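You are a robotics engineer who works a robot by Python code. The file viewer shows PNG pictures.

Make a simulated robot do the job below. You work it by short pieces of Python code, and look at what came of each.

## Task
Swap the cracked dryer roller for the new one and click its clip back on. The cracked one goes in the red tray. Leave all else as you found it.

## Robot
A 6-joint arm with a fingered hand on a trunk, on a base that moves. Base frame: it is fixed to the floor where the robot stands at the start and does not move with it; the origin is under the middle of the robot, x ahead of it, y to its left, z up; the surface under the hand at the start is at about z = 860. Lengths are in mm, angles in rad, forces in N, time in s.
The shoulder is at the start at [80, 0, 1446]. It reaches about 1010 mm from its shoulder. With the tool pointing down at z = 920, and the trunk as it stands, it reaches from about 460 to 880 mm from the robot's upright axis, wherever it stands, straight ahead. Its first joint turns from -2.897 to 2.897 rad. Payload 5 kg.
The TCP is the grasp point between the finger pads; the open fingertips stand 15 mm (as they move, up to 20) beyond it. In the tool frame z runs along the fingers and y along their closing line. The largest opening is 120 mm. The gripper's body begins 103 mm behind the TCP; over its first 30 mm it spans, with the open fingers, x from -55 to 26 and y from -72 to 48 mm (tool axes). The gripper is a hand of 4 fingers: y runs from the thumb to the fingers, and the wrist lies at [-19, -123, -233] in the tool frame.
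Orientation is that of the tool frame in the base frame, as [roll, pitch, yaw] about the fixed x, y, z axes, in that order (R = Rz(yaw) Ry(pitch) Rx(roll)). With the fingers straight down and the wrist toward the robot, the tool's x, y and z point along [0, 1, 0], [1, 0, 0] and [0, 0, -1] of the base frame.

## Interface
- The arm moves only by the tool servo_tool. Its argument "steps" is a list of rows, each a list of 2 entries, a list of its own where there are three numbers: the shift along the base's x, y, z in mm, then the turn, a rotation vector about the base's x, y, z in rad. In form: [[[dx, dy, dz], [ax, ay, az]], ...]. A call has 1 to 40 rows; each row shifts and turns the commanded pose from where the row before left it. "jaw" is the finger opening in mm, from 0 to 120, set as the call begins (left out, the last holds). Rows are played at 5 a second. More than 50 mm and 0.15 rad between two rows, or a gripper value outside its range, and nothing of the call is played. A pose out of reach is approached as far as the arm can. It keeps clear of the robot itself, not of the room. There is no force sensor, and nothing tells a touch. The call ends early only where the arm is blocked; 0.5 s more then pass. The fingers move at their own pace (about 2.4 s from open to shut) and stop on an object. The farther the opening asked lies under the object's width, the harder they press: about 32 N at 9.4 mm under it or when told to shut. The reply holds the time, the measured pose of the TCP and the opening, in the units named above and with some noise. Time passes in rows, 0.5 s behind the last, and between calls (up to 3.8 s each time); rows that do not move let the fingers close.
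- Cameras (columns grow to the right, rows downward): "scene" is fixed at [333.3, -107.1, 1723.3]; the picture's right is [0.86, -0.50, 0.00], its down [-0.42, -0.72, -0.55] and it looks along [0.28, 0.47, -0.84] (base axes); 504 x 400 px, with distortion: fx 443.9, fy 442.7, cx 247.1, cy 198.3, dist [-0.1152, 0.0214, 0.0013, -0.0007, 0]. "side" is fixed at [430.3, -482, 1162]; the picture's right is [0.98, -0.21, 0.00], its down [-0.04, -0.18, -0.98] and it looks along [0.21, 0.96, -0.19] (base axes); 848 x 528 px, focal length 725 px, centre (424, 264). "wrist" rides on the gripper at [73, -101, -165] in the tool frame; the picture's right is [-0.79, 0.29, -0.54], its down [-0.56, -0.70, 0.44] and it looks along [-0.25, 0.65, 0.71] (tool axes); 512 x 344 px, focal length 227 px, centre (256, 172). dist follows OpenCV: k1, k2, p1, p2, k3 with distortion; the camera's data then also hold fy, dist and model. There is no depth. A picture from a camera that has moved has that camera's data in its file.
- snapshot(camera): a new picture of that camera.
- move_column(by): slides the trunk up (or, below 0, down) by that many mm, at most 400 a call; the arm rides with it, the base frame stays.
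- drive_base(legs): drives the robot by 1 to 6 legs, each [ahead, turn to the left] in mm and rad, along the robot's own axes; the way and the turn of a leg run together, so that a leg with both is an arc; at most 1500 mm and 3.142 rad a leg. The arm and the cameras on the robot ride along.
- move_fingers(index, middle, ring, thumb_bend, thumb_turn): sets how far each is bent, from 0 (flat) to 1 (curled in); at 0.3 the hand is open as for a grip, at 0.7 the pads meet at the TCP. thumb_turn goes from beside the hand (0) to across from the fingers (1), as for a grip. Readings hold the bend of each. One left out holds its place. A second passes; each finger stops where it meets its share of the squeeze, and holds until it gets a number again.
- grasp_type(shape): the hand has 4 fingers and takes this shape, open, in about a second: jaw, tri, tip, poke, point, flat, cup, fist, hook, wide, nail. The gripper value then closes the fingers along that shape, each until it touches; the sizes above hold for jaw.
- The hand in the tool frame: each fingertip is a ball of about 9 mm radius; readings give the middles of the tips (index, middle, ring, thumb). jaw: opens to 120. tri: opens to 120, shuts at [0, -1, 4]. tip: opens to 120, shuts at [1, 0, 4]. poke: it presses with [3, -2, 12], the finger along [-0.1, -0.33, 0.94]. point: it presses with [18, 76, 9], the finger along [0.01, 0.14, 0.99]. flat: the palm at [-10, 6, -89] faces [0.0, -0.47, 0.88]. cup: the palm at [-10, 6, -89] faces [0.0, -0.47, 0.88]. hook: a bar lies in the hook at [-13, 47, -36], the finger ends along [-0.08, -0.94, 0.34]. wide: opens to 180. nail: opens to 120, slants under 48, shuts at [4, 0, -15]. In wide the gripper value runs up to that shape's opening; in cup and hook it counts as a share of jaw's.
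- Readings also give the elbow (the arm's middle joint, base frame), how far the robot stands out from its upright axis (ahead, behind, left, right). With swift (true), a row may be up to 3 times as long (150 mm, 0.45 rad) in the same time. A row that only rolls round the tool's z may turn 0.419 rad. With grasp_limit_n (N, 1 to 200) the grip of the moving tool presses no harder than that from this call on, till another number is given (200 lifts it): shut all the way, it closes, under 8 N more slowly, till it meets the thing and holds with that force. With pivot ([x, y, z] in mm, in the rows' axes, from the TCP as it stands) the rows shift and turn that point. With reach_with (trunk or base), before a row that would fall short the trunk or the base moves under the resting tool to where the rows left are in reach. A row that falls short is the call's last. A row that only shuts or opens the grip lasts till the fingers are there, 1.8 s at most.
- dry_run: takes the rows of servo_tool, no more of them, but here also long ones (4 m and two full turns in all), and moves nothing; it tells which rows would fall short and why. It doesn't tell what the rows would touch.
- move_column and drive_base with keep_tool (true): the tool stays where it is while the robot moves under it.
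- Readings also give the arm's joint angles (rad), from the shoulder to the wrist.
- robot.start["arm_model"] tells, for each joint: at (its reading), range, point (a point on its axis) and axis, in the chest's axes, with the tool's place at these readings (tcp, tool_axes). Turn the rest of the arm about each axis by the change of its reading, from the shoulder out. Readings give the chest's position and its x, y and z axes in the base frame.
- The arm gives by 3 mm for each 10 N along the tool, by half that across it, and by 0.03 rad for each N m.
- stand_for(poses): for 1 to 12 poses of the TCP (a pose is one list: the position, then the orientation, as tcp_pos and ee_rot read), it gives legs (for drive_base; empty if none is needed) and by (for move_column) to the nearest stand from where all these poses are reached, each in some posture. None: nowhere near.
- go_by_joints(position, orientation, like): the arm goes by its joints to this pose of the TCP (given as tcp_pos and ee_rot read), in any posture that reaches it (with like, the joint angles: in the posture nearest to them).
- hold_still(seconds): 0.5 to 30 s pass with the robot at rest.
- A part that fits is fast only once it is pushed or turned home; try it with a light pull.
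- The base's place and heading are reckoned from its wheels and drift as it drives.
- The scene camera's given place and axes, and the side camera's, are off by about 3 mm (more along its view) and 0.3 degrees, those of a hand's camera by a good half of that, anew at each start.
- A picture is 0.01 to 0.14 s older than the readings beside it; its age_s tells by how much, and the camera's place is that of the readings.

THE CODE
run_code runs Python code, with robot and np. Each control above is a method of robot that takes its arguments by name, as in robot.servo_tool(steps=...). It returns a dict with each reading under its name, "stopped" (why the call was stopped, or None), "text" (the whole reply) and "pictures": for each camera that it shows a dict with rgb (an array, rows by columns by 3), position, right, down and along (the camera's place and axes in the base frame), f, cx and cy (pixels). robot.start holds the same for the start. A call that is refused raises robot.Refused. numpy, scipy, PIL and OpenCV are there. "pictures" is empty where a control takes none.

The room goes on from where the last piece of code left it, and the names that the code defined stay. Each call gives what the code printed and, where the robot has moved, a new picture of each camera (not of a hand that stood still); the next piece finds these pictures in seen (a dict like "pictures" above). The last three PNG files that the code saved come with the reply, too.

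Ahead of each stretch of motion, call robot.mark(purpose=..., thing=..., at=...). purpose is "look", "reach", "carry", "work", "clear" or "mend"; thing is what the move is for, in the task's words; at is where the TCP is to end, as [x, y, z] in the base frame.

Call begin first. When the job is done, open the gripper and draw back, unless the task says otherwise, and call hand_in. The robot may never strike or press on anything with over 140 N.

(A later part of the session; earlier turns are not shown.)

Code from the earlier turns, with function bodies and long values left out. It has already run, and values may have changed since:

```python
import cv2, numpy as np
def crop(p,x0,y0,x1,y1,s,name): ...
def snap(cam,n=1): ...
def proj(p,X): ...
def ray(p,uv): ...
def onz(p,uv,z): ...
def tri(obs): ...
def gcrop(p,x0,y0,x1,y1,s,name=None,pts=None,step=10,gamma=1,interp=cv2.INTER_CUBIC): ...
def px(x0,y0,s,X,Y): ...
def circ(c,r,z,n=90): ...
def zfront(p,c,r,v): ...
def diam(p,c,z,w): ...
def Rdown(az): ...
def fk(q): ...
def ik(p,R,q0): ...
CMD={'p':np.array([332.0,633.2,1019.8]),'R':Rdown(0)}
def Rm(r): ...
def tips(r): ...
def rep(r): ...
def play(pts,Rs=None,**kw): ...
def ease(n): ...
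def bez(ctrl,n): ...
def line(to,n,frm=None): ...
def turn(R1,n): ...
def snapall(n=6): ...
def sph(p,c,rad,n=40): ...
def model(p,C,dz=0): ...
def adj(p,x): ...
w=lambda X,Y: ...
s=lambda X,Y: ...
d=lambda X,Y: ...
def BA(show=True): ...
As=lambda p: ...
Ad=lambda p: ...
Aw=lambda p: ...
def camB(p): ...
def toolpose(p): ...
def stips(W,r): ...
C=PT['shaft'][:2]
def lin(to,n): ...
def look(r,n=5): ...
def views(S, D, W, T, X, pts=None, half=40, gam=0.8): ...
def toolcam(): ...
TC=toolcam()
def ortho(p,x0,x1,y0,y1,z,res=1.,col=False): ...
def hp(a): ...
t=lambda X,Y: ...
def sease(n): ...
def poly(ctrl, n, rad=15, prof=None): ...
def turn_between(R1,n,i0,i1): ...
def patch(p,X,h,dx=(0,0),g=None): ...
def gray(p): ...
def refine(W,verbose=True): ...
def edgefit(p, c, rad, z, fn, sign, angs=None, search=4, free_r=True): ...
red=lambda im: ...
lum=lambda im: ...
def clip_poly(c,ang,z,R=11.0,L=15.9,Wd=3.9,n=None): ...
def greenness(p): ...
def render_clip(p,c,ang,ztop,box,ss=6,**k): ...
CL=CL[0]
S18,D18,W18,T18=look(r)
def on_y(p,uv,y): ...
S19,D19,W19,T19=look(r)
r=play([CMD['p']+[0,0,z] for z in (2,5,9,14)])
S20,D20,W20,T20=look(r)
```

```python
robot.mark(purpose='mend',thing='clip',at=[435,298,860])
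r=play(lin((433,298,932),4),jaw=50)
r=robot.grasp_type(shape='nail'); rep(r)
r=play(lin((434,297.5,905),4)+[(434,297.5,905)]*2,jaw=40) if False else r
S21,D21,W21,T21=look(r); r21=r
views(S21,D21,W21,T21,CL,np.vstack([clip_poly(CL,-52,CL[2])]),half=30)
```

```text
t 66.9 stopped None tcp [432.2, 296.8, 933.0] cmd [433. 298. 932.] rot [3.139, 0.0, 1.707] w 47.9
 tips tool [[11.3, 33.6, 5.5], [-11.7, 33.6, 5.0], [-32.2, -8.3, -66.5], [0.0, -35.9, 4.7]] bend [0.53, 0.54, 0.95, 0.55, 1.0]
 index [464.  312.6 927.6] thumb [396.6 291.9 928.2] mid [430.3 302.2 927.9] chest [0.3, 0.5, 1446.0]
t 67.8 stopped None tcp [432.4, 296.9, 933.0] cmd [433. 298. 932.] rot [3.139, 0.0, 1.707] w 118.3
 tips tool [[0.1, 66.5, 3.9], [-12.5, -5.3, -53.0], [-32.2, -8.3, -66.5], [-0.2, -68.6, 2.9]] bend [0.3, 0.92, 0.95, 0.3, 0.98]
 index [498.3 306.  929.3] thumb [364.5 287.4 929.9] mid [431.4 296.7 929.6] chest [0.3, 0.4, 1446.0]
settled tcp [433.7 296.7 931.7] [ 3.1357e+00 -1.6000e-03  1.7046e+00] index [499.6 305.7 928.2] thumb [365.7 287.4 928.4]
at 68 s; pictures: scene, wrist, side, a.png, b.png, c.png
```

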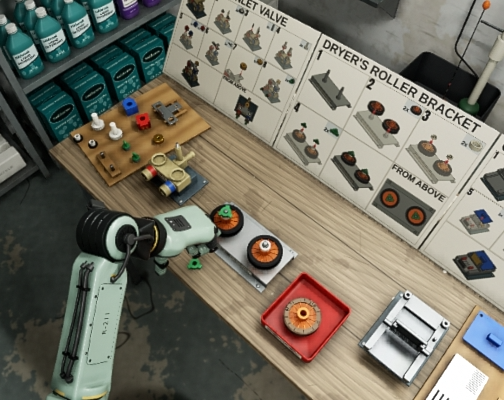

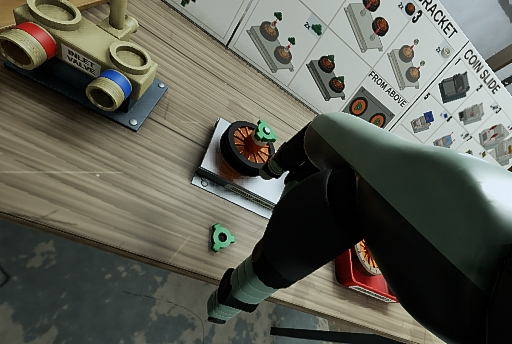

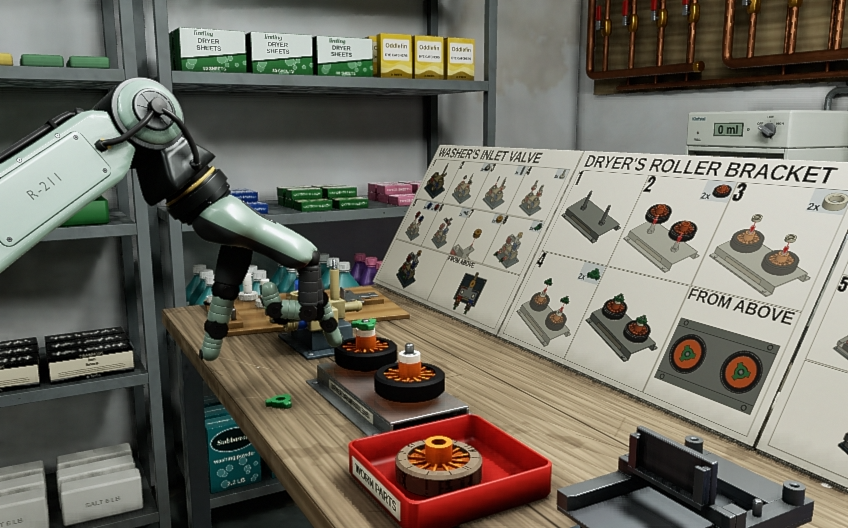

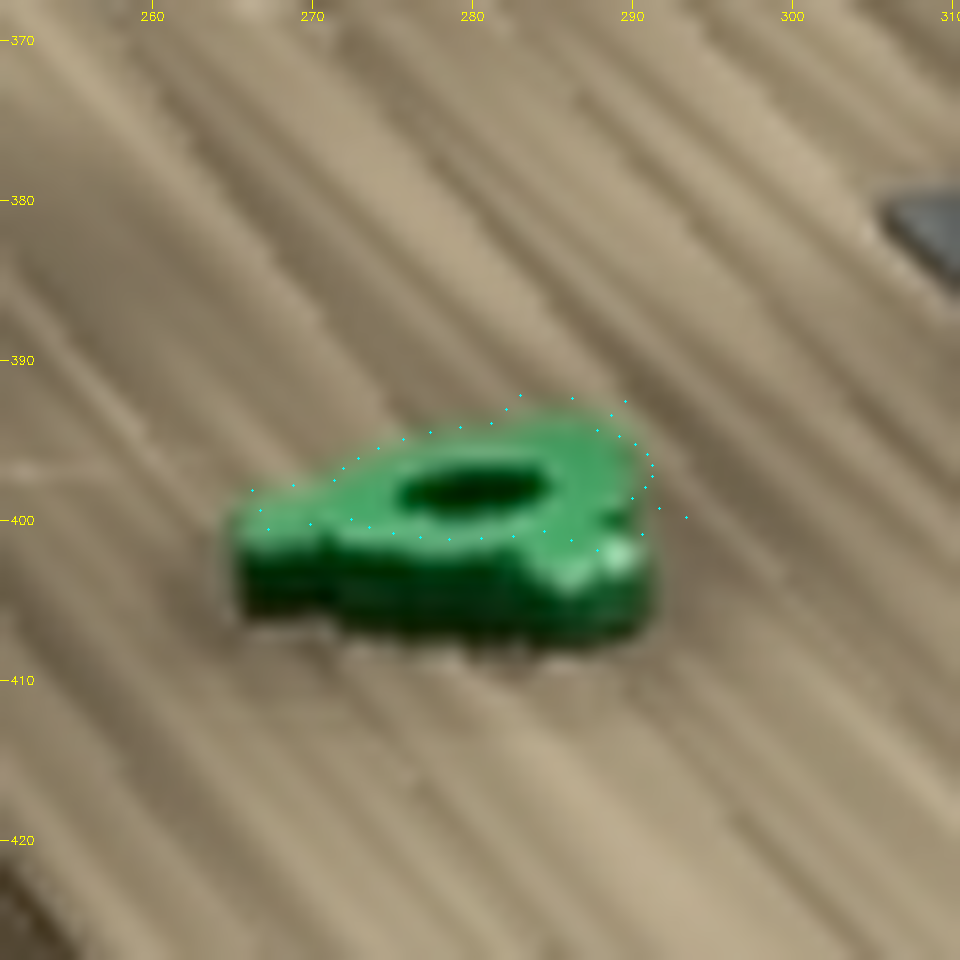

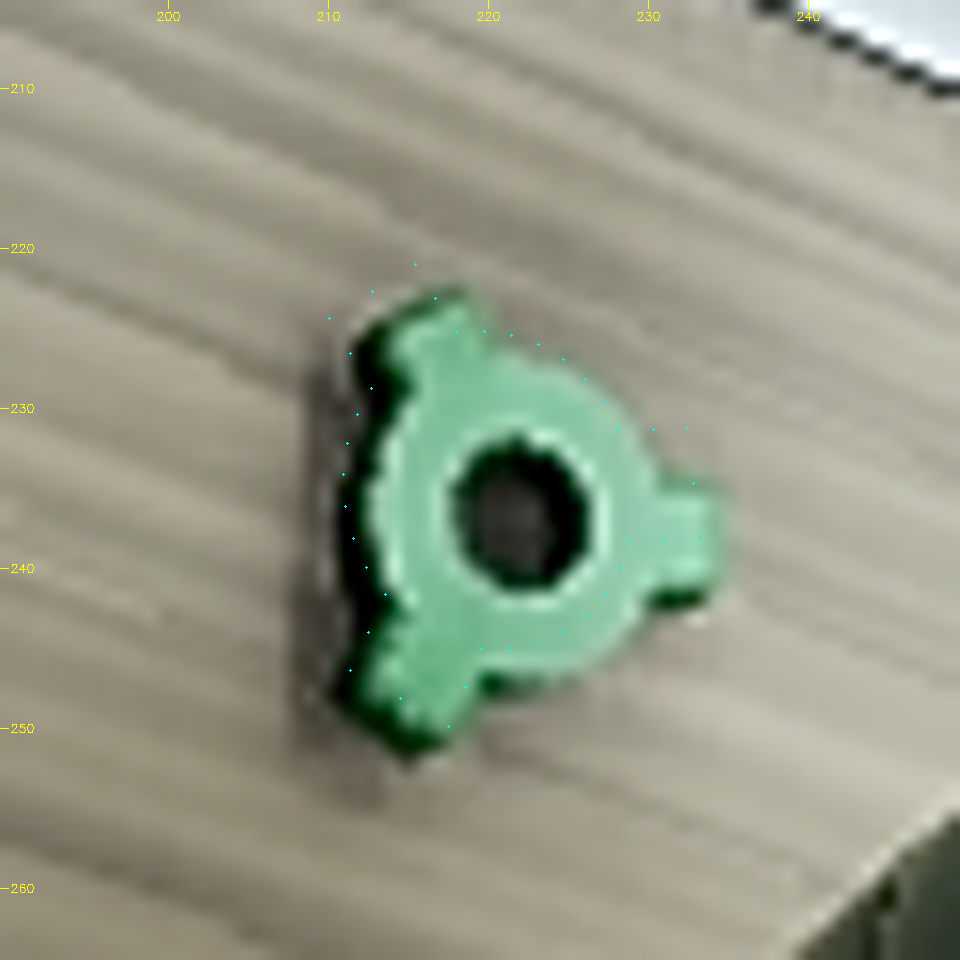

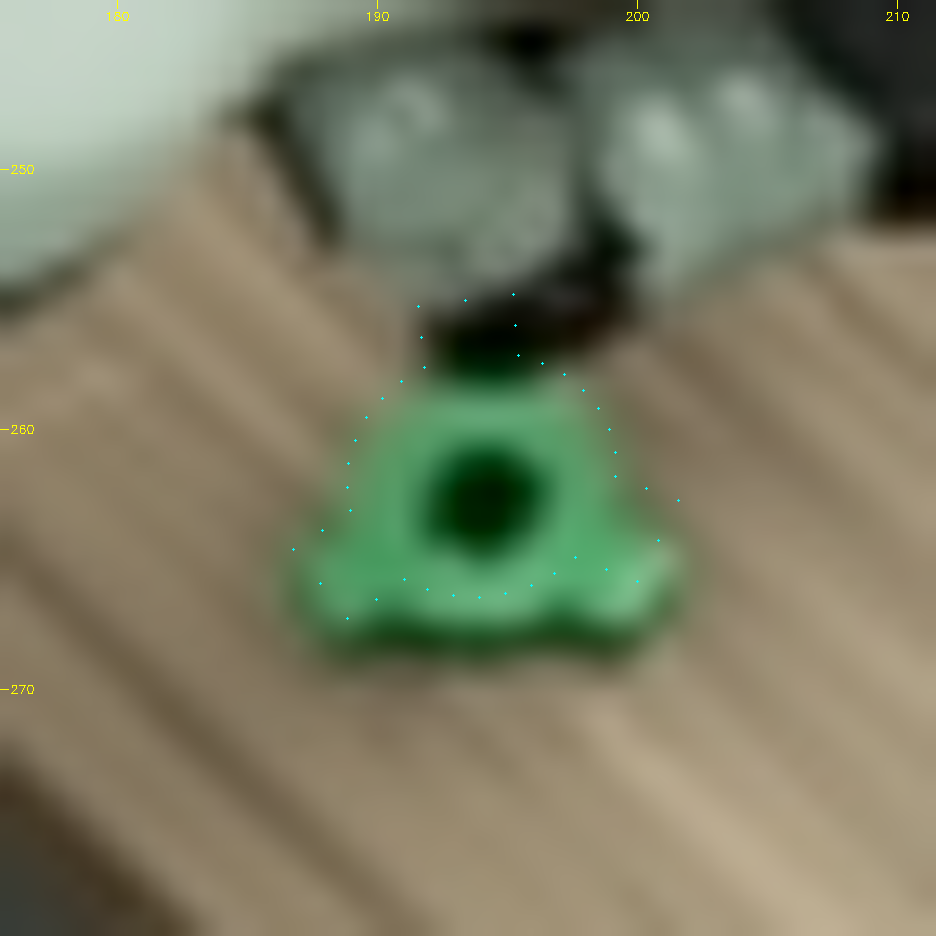

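```python
CL=tri([(As(S21),(194.15,262.8)),(Ad(D21),(280.0,398.2))]); print(CL); CL=CL[0]
zt=931.7-865.6
c=onz(TC,(222.0,236.7),zt); print(c.round(1),[(np.hypot(*v[:2]).round(1),np.degrees(np.arctan2(v[0],v[1])).round(1)) for v in (onz(TC,u,zt)-c for u in [(216.1,224.3),(234.6,238.3),(214.8,249.3)])])
ang=np.mean([np.degrees(np.arctan2(*(onz(TC,u,zt)-c)[:2]))-k for u,k in zip([(216.1,224.3),(234.6,238.3)],(60,-60))]); print(ang)
AZC=2.0
yh=Rdown(AZC)[:,1]; xh=Rdown(AZC)[:,0]
tgt=CL-2.4*yh-3*xh; tgt[2]=888; tgt[1]+=1
n=9
r=play([CMD['p']+(tgt-CMD['p'])*e for e in sease(n)],turn(Rdown(AZC),n),jaw=37)
S22,D22,W22,T22=look(r); r22=r
views(S22,D22,W22,T22,CL+[0,0,16],np.vstack([clip_poly(CL,AZC-60,CL[2]),T22[[0,3]]]),half=48)
```

```text
(array([436.39015936, 296.64384727, 865.88571367]), [array([-0.11,  0.06]), array([ 0.24, -0.01])])
[-0.9  3.1 66.1] [(np.float64(15.2), np.float64(53.9)), (np.float64(15.9), np.float64(-67.6)), (np.float64(16.2), np.float64(173.8))]
-6.860916249238368
t 70.1 stopped None tcp [433.5, 295.1, 888.1] cmd [434.1 294.6 888. ] rot [-3.141, -0.003, 1.603] w 37.8
 tips tool [[2.4, 26.9, -15.4], [-12.1, -4.1, -54.9], [-32.8, -8.3, -64.9], [3.2, -29.7, -16.0]] bend [0.7, 0.93, 0.95, 0.48, 1.0]
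 index [460.3 298.3 903.5] thumb [403.7 297.3 904.1] mid [432.  297.8 903.8] chest [0.3, 0.4, 1446.0]
settled tcp [434.3 293.7 887.7] [ 3.1395e+00 -2.7000e-03  1.6025e+00] index [461.1 297.  903.2] thumb [404.5 295.9 903.7]
at 70 s; pictures: scene, wrist, side, a.png, b.png, c.png
```

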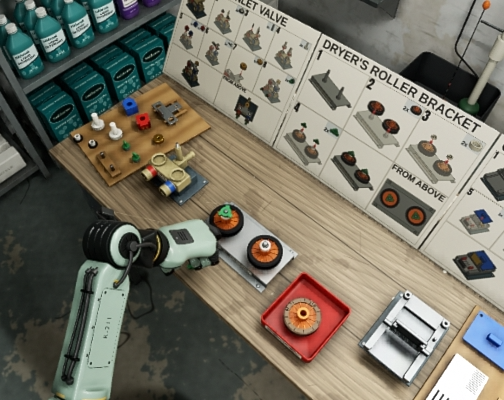

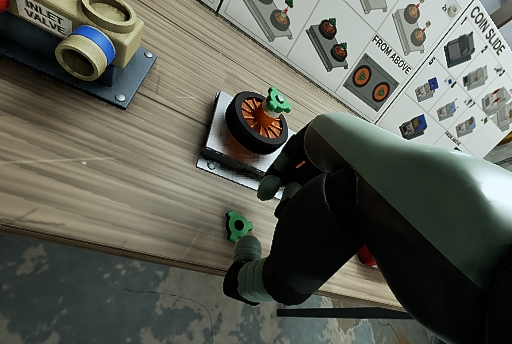

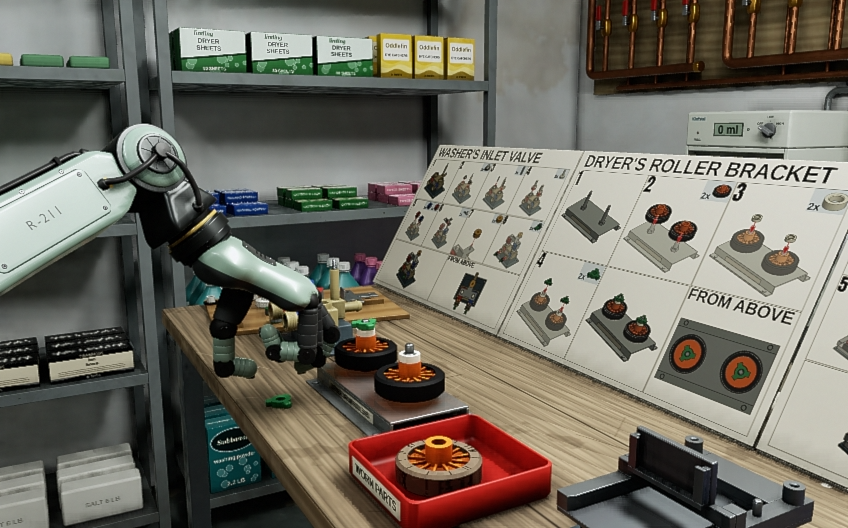

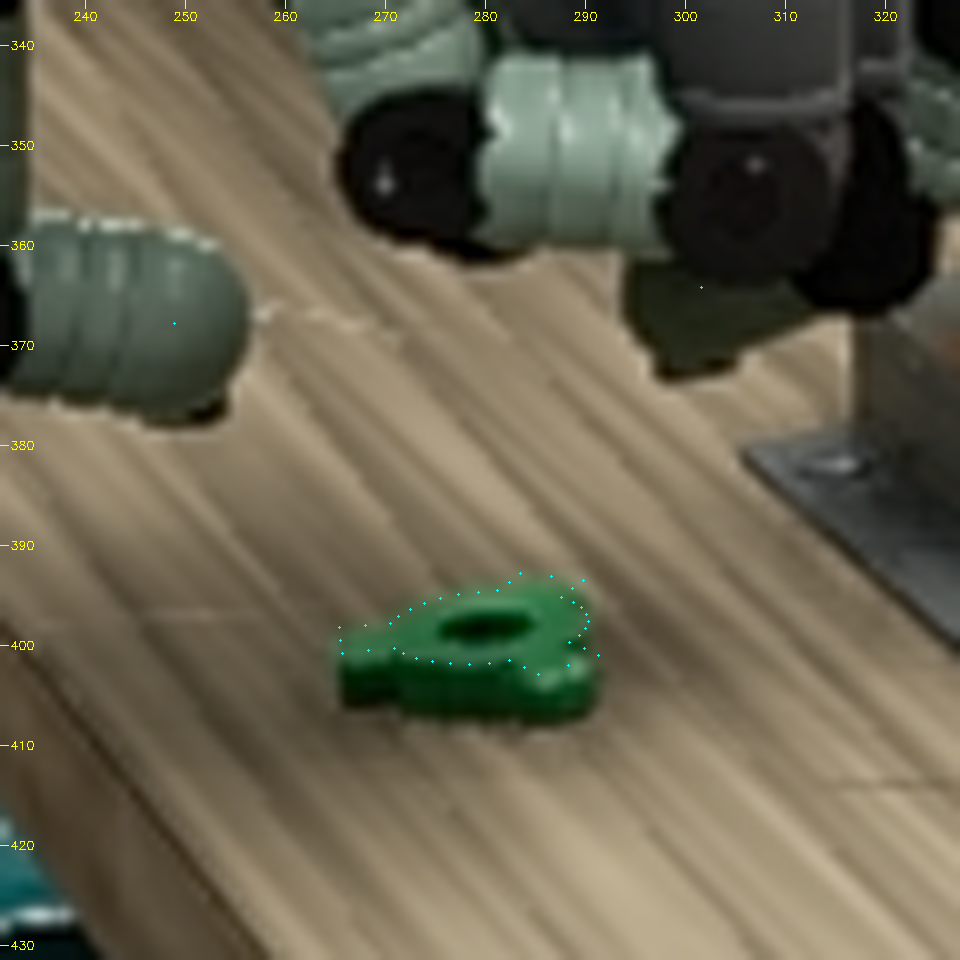

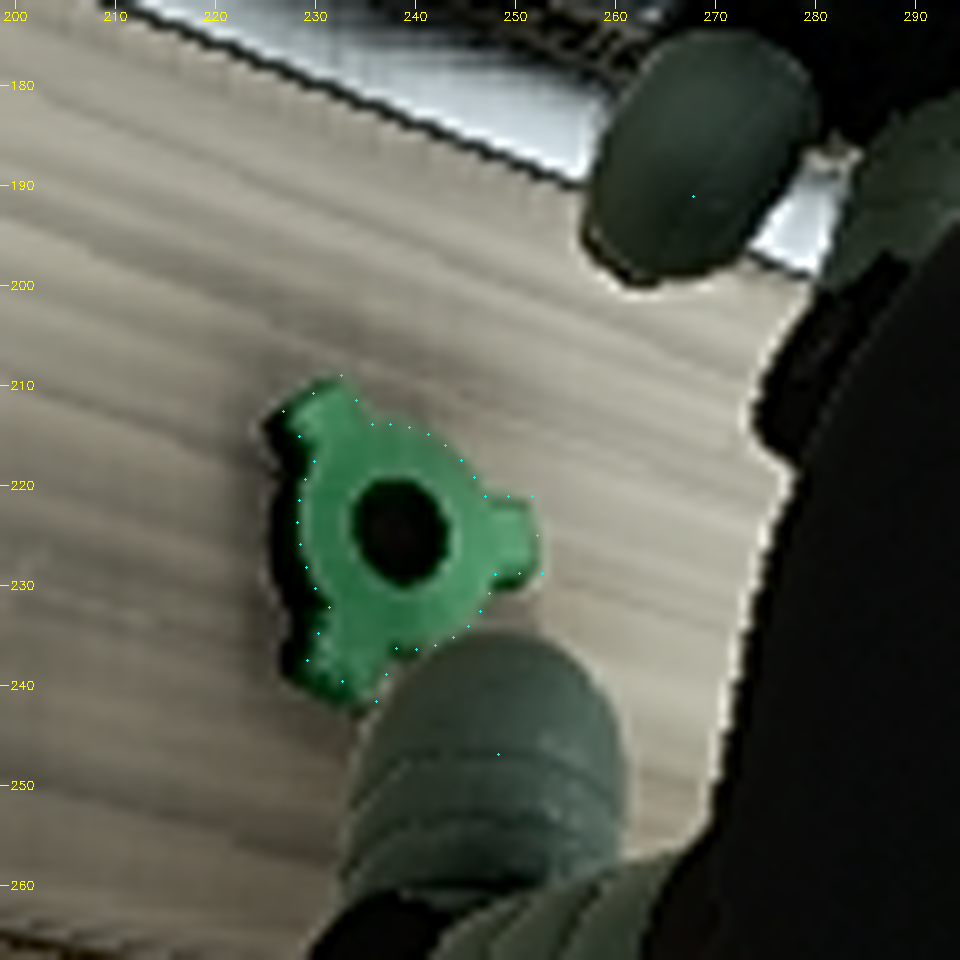

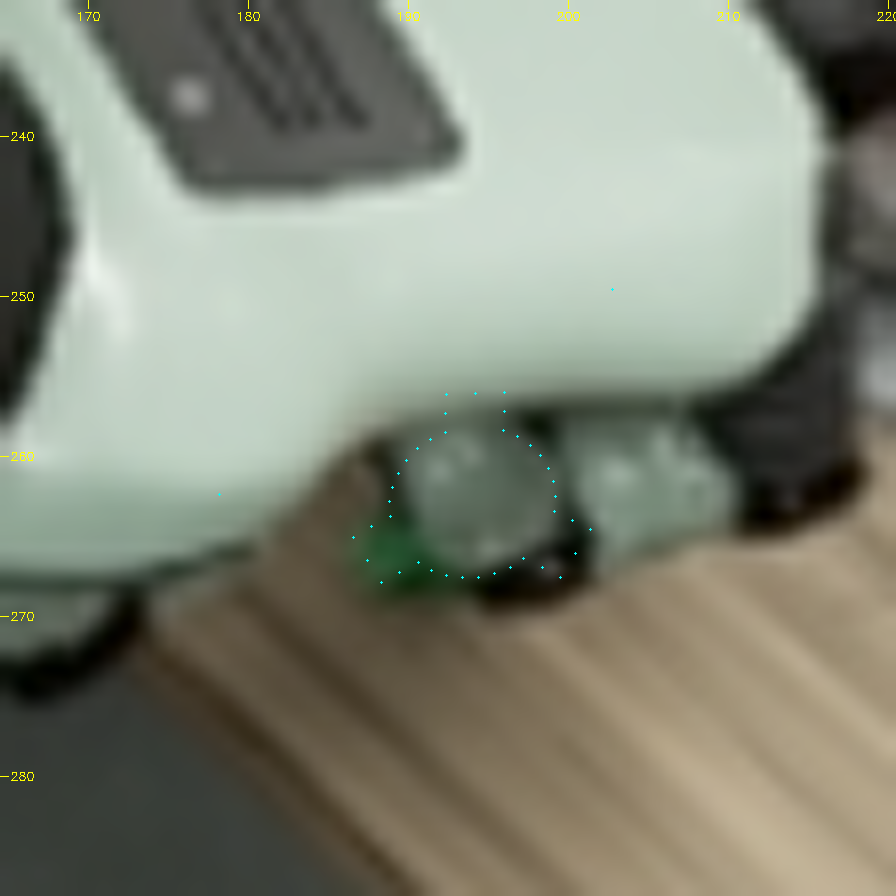

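```python
zt=887.6-865.7
c=onz(TC,(238.5,224.7),zt); print(c.round(1),[(np.hypot(*v[:2]).round(1),np.degrees(np.arctan2(v[0],v[1])).round(1)) for v in (onz(TC,u,zt)-c for u in [(230.6,211.4),(252.2,225.7),(232.3,239.2)])])
for nm,uv,y in [('thumb c',(247.3,367),296),('thumb nail',(250,378.4),292),('index c',(301,364.5),297),('index nail',(299,373.7),293),('ring pip low',(306.5,366),262),('mid dip low',(279,361.8),284)]:
    print(nm,on_y(Ad(D22),uv,y).round(1))
print('tips in wrist',onz(TC,(266.0,191.0),-15.4).round(1),onz(TC,(248.0,246.8),-16).round(1))
gcrop(D22,205,300,345,420,8,'a.png',gamma=.6)
gcrop(W22,215,130,320,310,6,'b.png',gamma=.6)
```

```text
[ 2.9  2.4 21.9] [(np.float64(14.9), np.float64(59.1)), (np.float64(15.7), np.float64(-63.1)), (np.float64(15.9), np.float64(178.6))]
thumb c [402.7 296.  904.7]
thumb nail [405.1 292.  892.9]
index c [460.3 297.  902.9]
index nail [457.7 293.  893.8]
ring pip low [464.6 262.  912.5]
mid dip low [436.6 284.  912. ]
tips in wrist [  4.2  25.8 -15.4] [  3.5 -29.8 -16. ]
at 70 s; pictures: a.png, b.png
```

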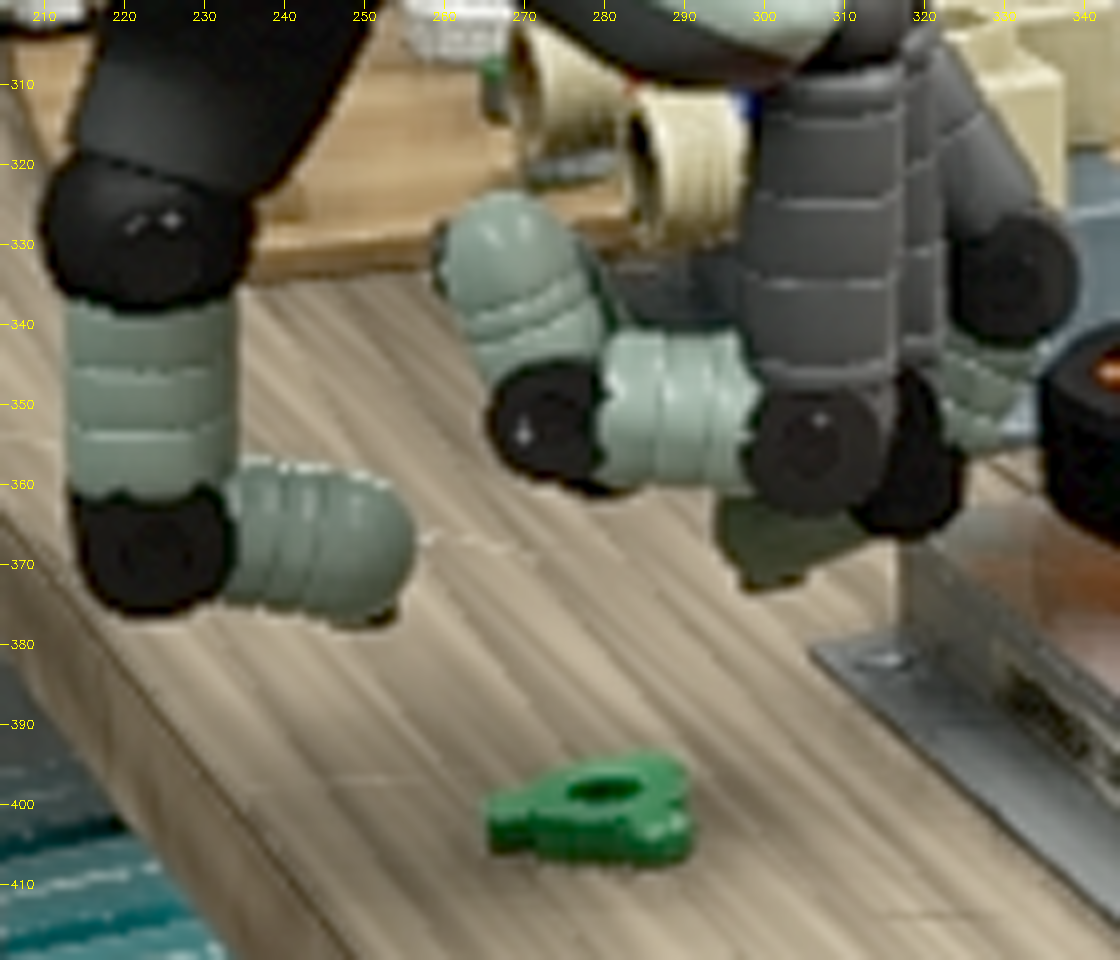

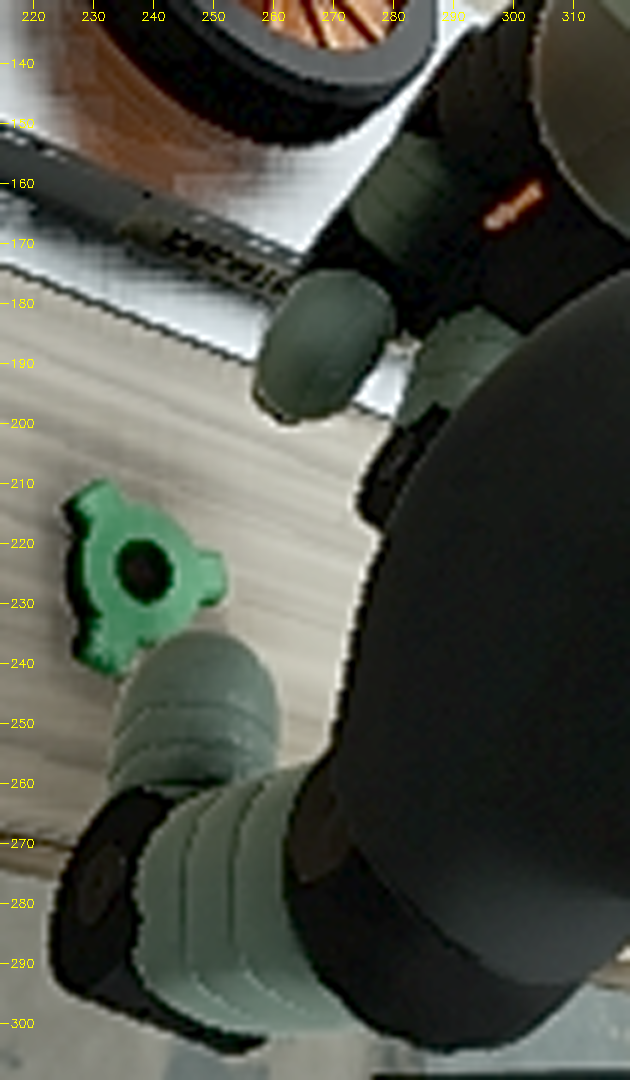

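```python
AZC=0.5
n=6
r=play(lin((434.9,294.2,853.6),n),turn(Rdown(AZC),n))
r=play([CMD['p']]*3,jaw=0,grasp_limit_n=5)
S23,D23,W23,T23=look(r); r23=r
views(S23,D23,W23,T23,CL,np.vstack([T23[[0,3]]]),half=40,gam=.6)
```

```text
t 71.7 stopped None tcp [433.7, 294.2, 854.6] cmd [434.9 294.2 853.6] rot [-3.139, 0.002, 1.579] w 37.9
 tips tool [[3.4, 27.8, -14.8], [-12.1, -4.1, -54.9], [-33.7, -7.8, -66.0], [3.4, -29.0, -15.7]] bend [0.7, 0.93, 0.95, 0.48, 1.0]
 index [461.5 297.9 869.3] thumb [404.7 297.4 870.4] mid [433.1 297.6 869.8] chest [0.2, 0.2, 1446.0]
t 73.4 stopped None tcp [433.3, 294.3, 854.6] cmd [434.9 294.2 853.6] rot [-3.139, 0.002, 1.581] w 22.2
 tips tool [[3.6, 19.0, -15.0], [-12.1, -3.5, -64.1], [-33.1, -6.3, -73.9], [3.2, -21.9, -15.2]] bend [0.72, 0.98, 0.99, 0.48, 1.0]
 index [452.3 298.1 869.5] thumb [411.4 297.3 869.9] mid [431.9 297.7 869.7] chest [0.1, 0.3, 1446.0]
settled tcp [433.8 293.3 854.7] [-3.1406e+00  7.0000e-04  1.5777e+00] index [452.8 297.1 869.7] thumb [411.9 296.4 869.9]
at 73 s; pictures: scene, wrist, side, a.png, b.png, c.png
```

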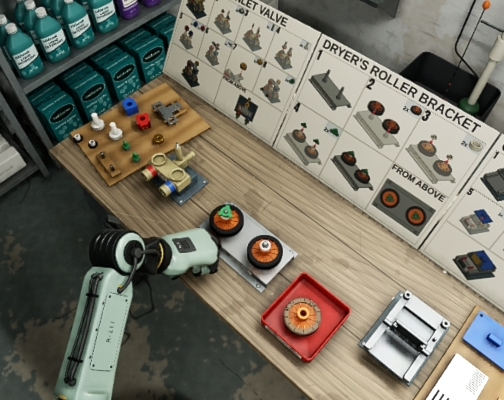

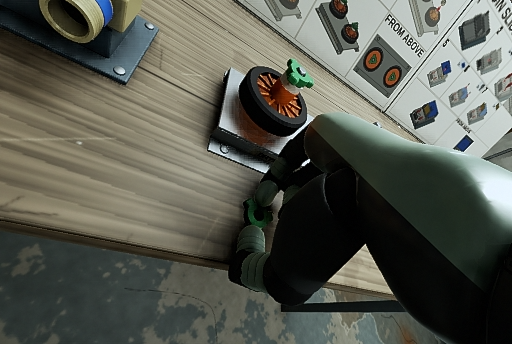

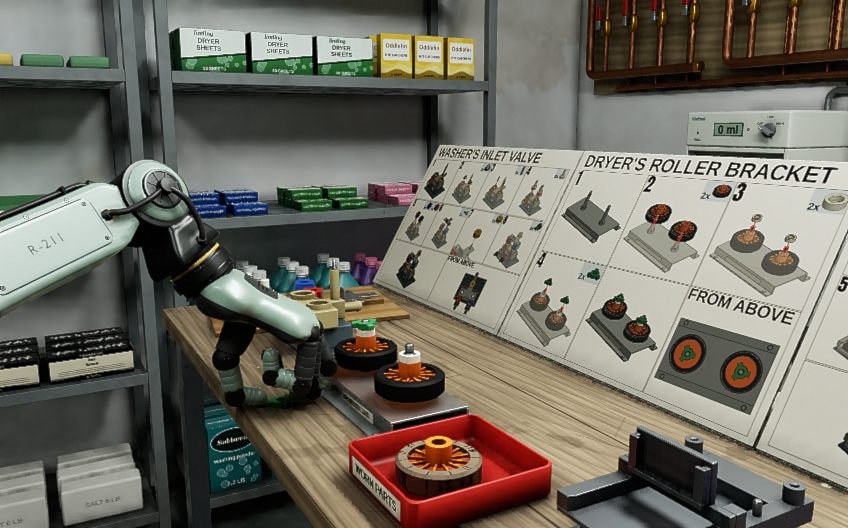

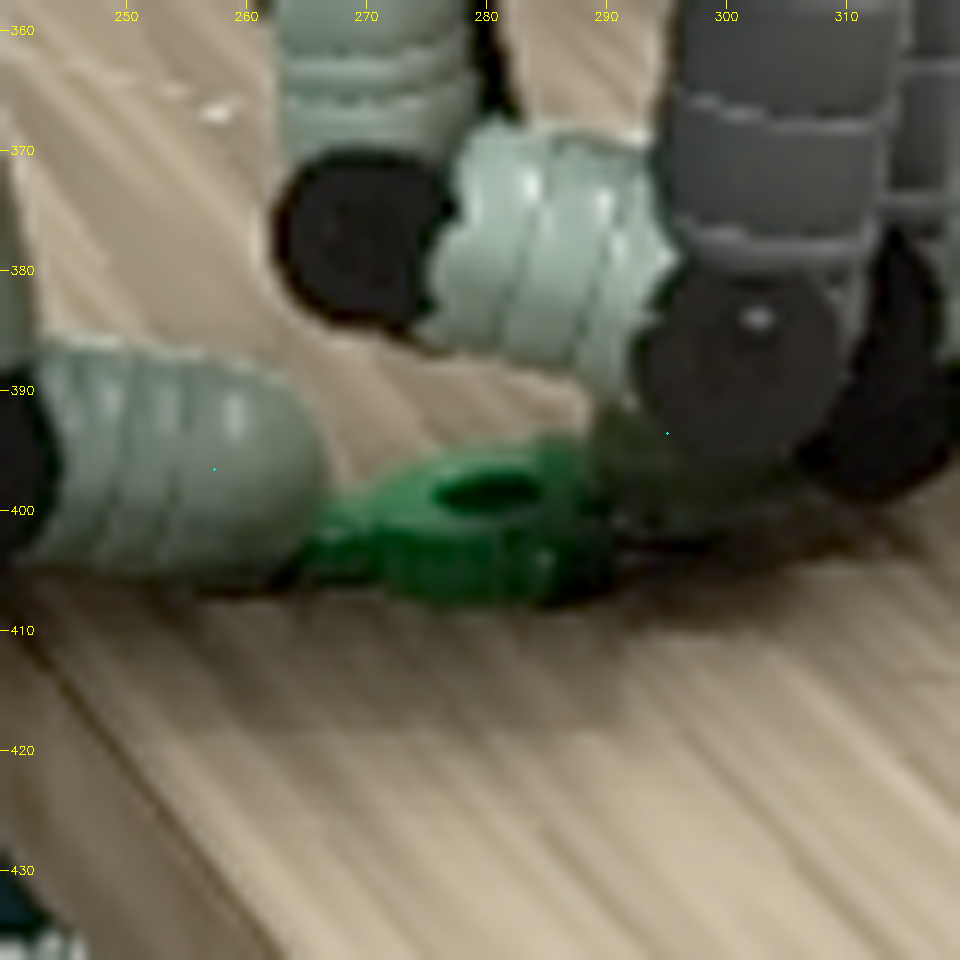

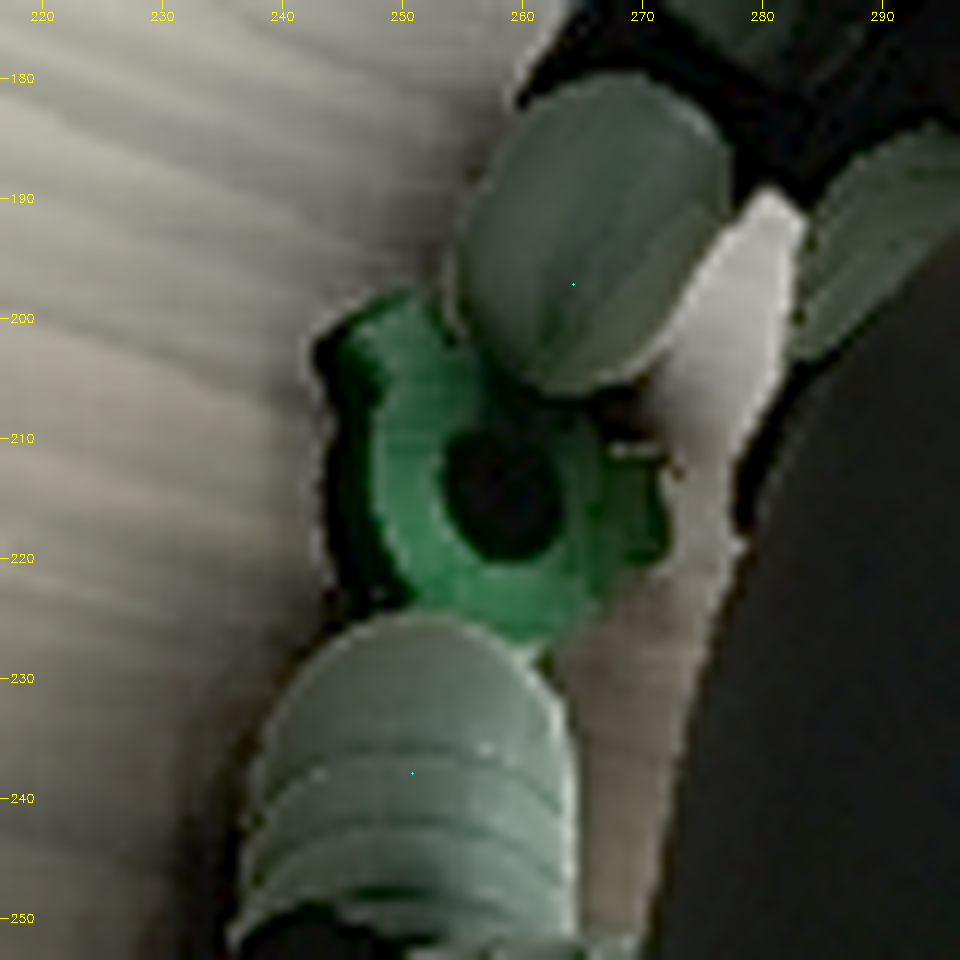

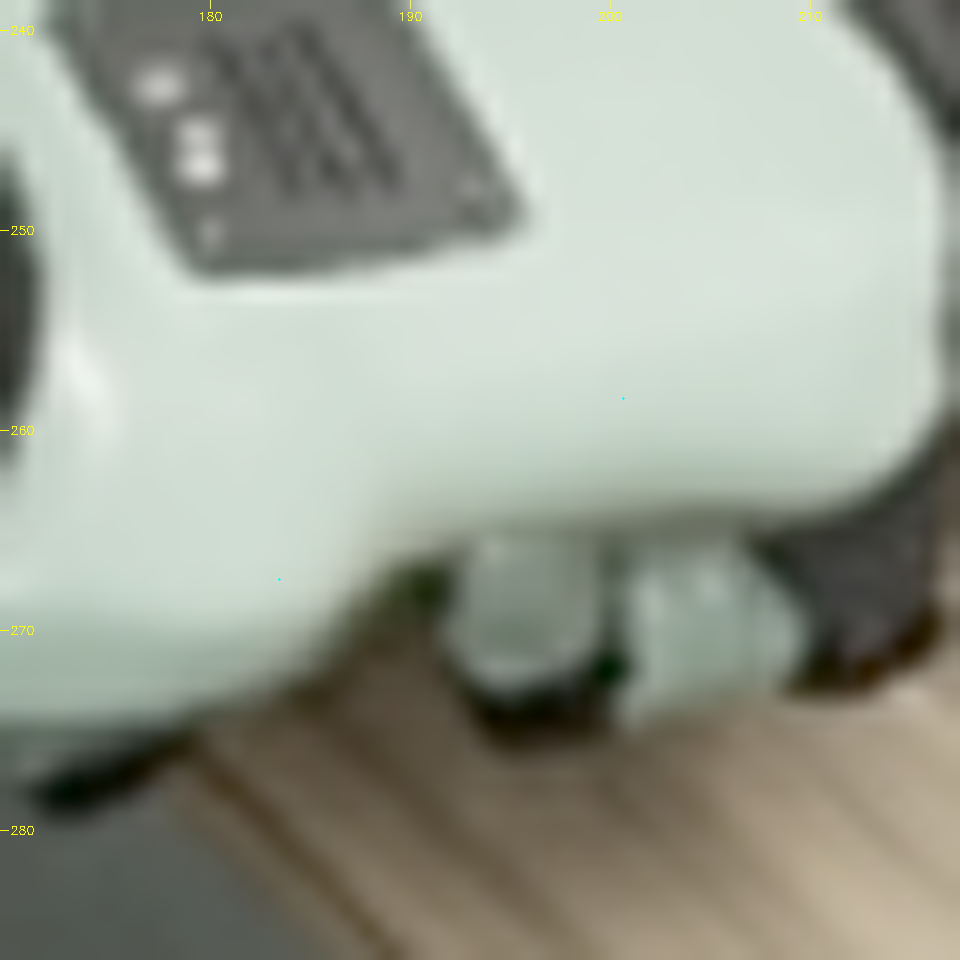

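```python
robot.mark(purpose='carry',thing='clip',at=[566,228,938])
r=play([CMD['p']+[0,0,z] for z in (8,16)])
S24,D24,W24,T24=look(r); r24=r
views(S24,D24,W24,T24,CL+[0,0,12],np.vstack([T24[[0,3]]]),half=40,gam=.6)
```

```text
t 74.2 stopped None tcp [434.4, 293.1, 868.8] cmd [434.9 294.2 869.6] rot [-3.139, 0.002, 1.579] w 21.9
 tips tool [[3.6, 19.0, -15.0], [-12.1, -3.5, -64.1], [-33.1, -6.3, -73.9], [3.2, -21.9, -15.2]] bend [0.72, 0.98, 0.99, 0.48, 1.0]
 index [453.4 296.9 883.7] thumb [412.5 296.2 884.1] mid [433.  296.5 883.9] chest [0.1, 0.3, 1446.0]
settled tcp [434.9 292.8 869.3] [ 3.1410e+00 -1.2000e-03  1.5761e+00] index [453.9 296.4 884.3] thumb [413.  295.8 884.5]
at 74 s; pictures: scene, wrist, side, a.png, b.png, c.png
```

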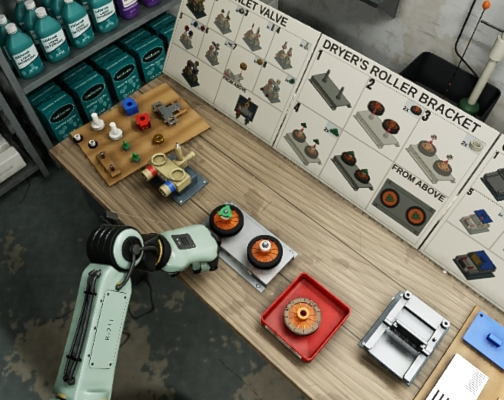

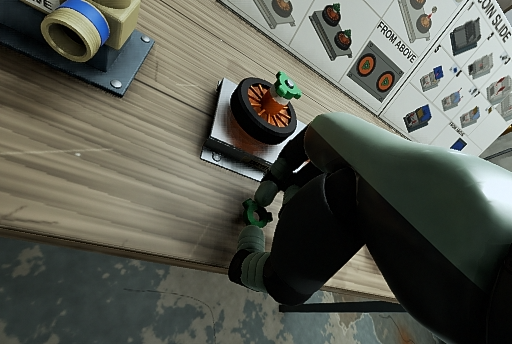

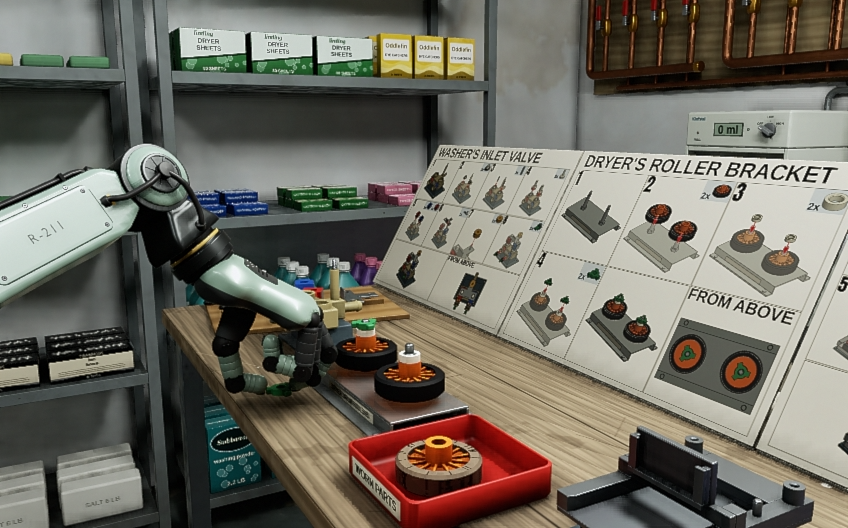

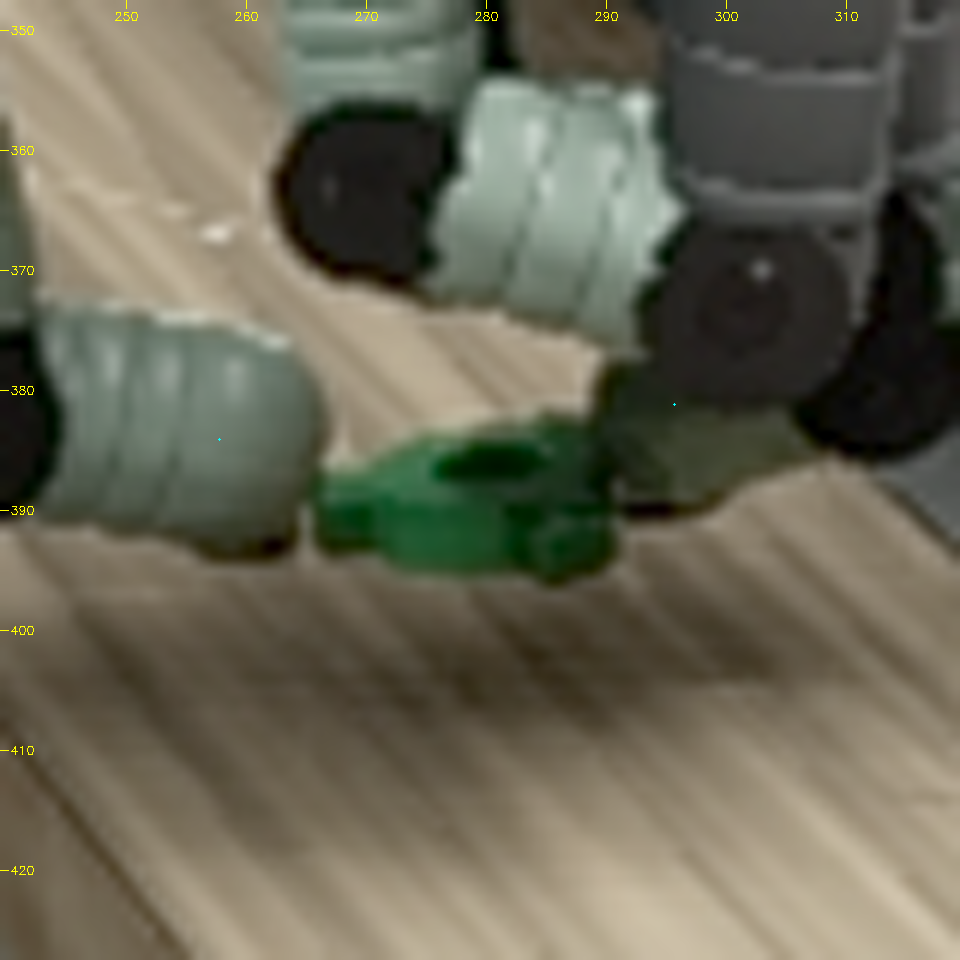

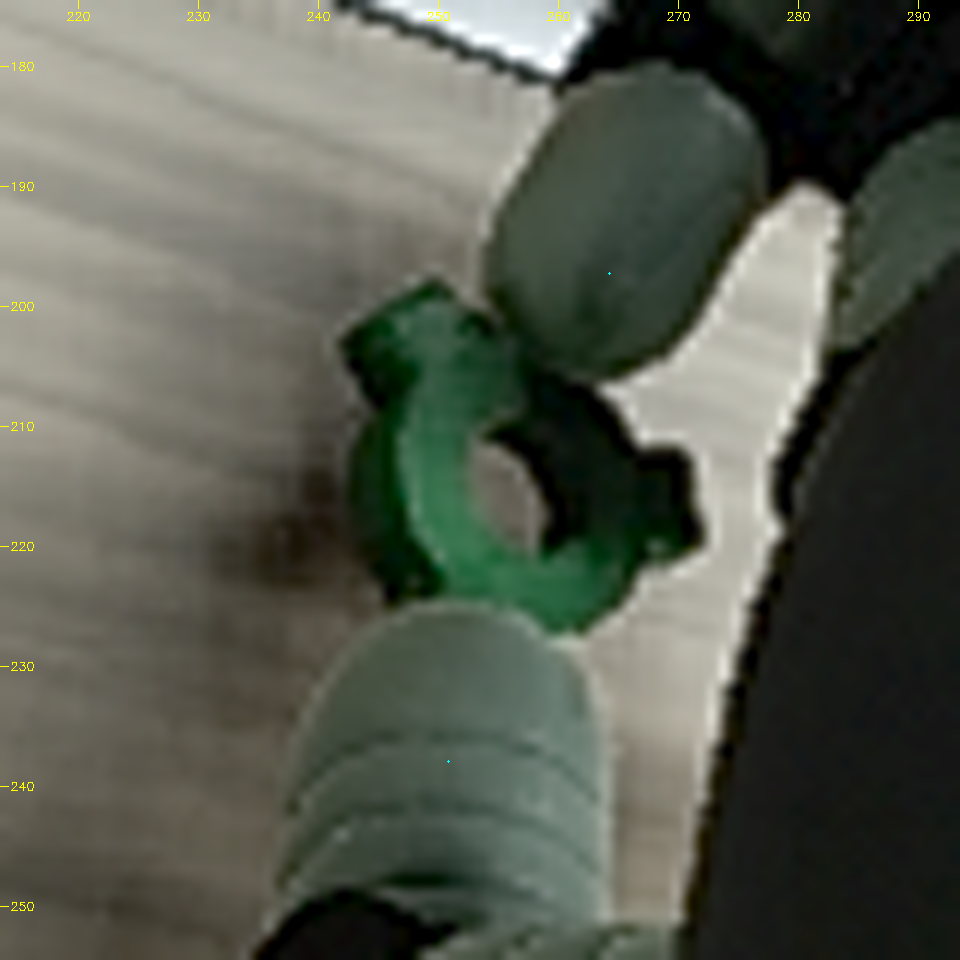

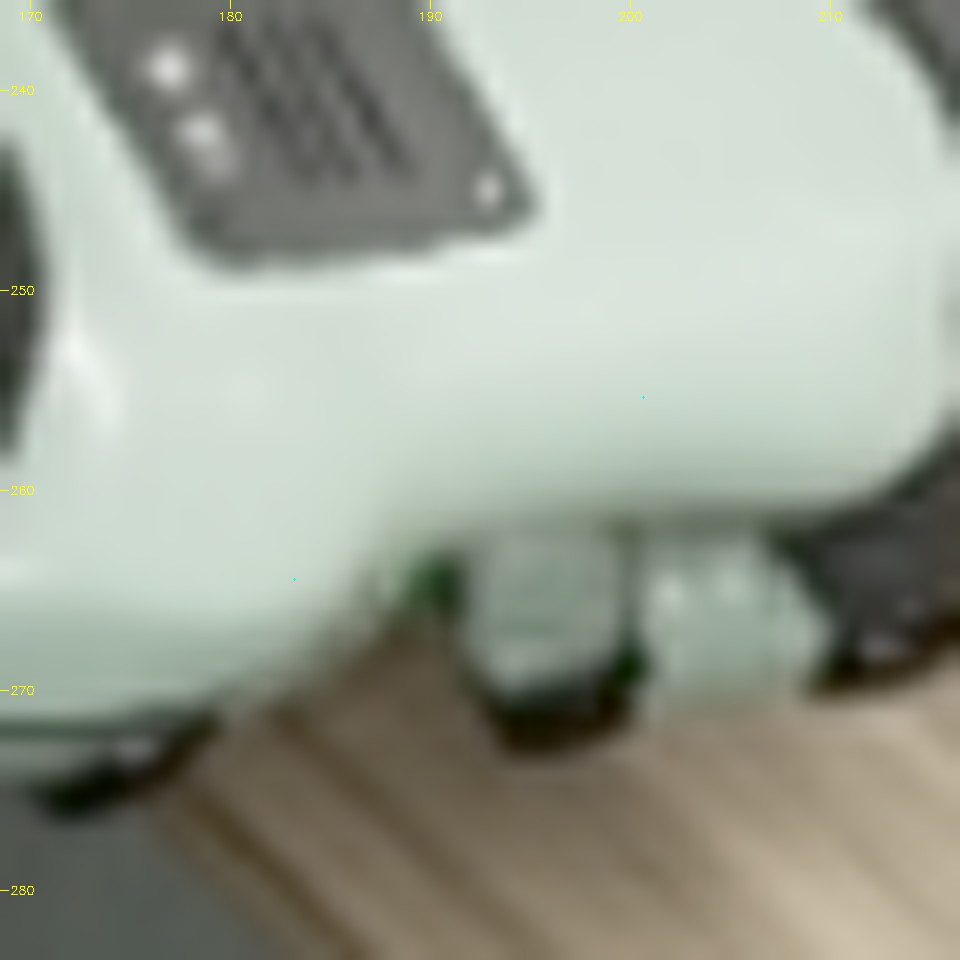

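```python
c=onz(TC,(258.0,214.6),-10.6); print(c)
AZC=-13.0; R_=Rdown(AZC)
tgt=np.array([569.1,230.7,0])-c[0]*R_[:,0]-c[1]*R_[:,1]+[-0.4,0.9,0]; tgt[2]=940.0; print(tgt)
n=14
r=play(poly([(434.9,294.2,955),(tgt[0],tgt[1],955),tgt],n,rad=[45,14]),turn_between(R_,n,3,11))
S25,D25,W25,T25=look(r); r25=r
q=refine(W25)
views(S25,D25,W25,T25,[C[0],C[1],945],np.vstack([circ(C,11,950,24)]),half=36,gam=.6)
```

```text
[  1.85758317   2.7959644  -10.6       ]
[565.55783069 230.41898171 940.        ]
t 77.4 stopped None tcp [564.7, 228.7, 940.1] cmd [565.6 230.4 940. ] rot [-3.138, 0.0, 1.346] w 21.9
 tips tool [[3.6, 19.0, -15.0], [-12.1, -3.5, -64.1], [-33.1, -7.1, -72.1], [3.2, -21.9, -15.2]] bend [0.72, 0.97, 0.99, 0.48, 1.0]
 index [584.1 228.  955. ] thumb [544.1 236.7 955.4] mid [564.1 232.3 955.2] chest [0.4, 0.5, 1446.0]
settled tcp [565.2 229.5 939.5] [-3.1401e+00 -1.5000e-03  1.3448e+00] index [584.5 228.7 954.4] thumb [544.6 237.5 954.7]
n 7 dx [ 6.053e-01 -2.752e-01  1.417e-01 -3.000e-04  9.000e-04 -5.000e-04] res 0.12 tcp [565.6 229.1 939.6] [-3.1392e+00 -1.0000e-03  1.3443e+00]
at 77 s; pictures: scene, wrist, side, a.png, b.png, c.png
```

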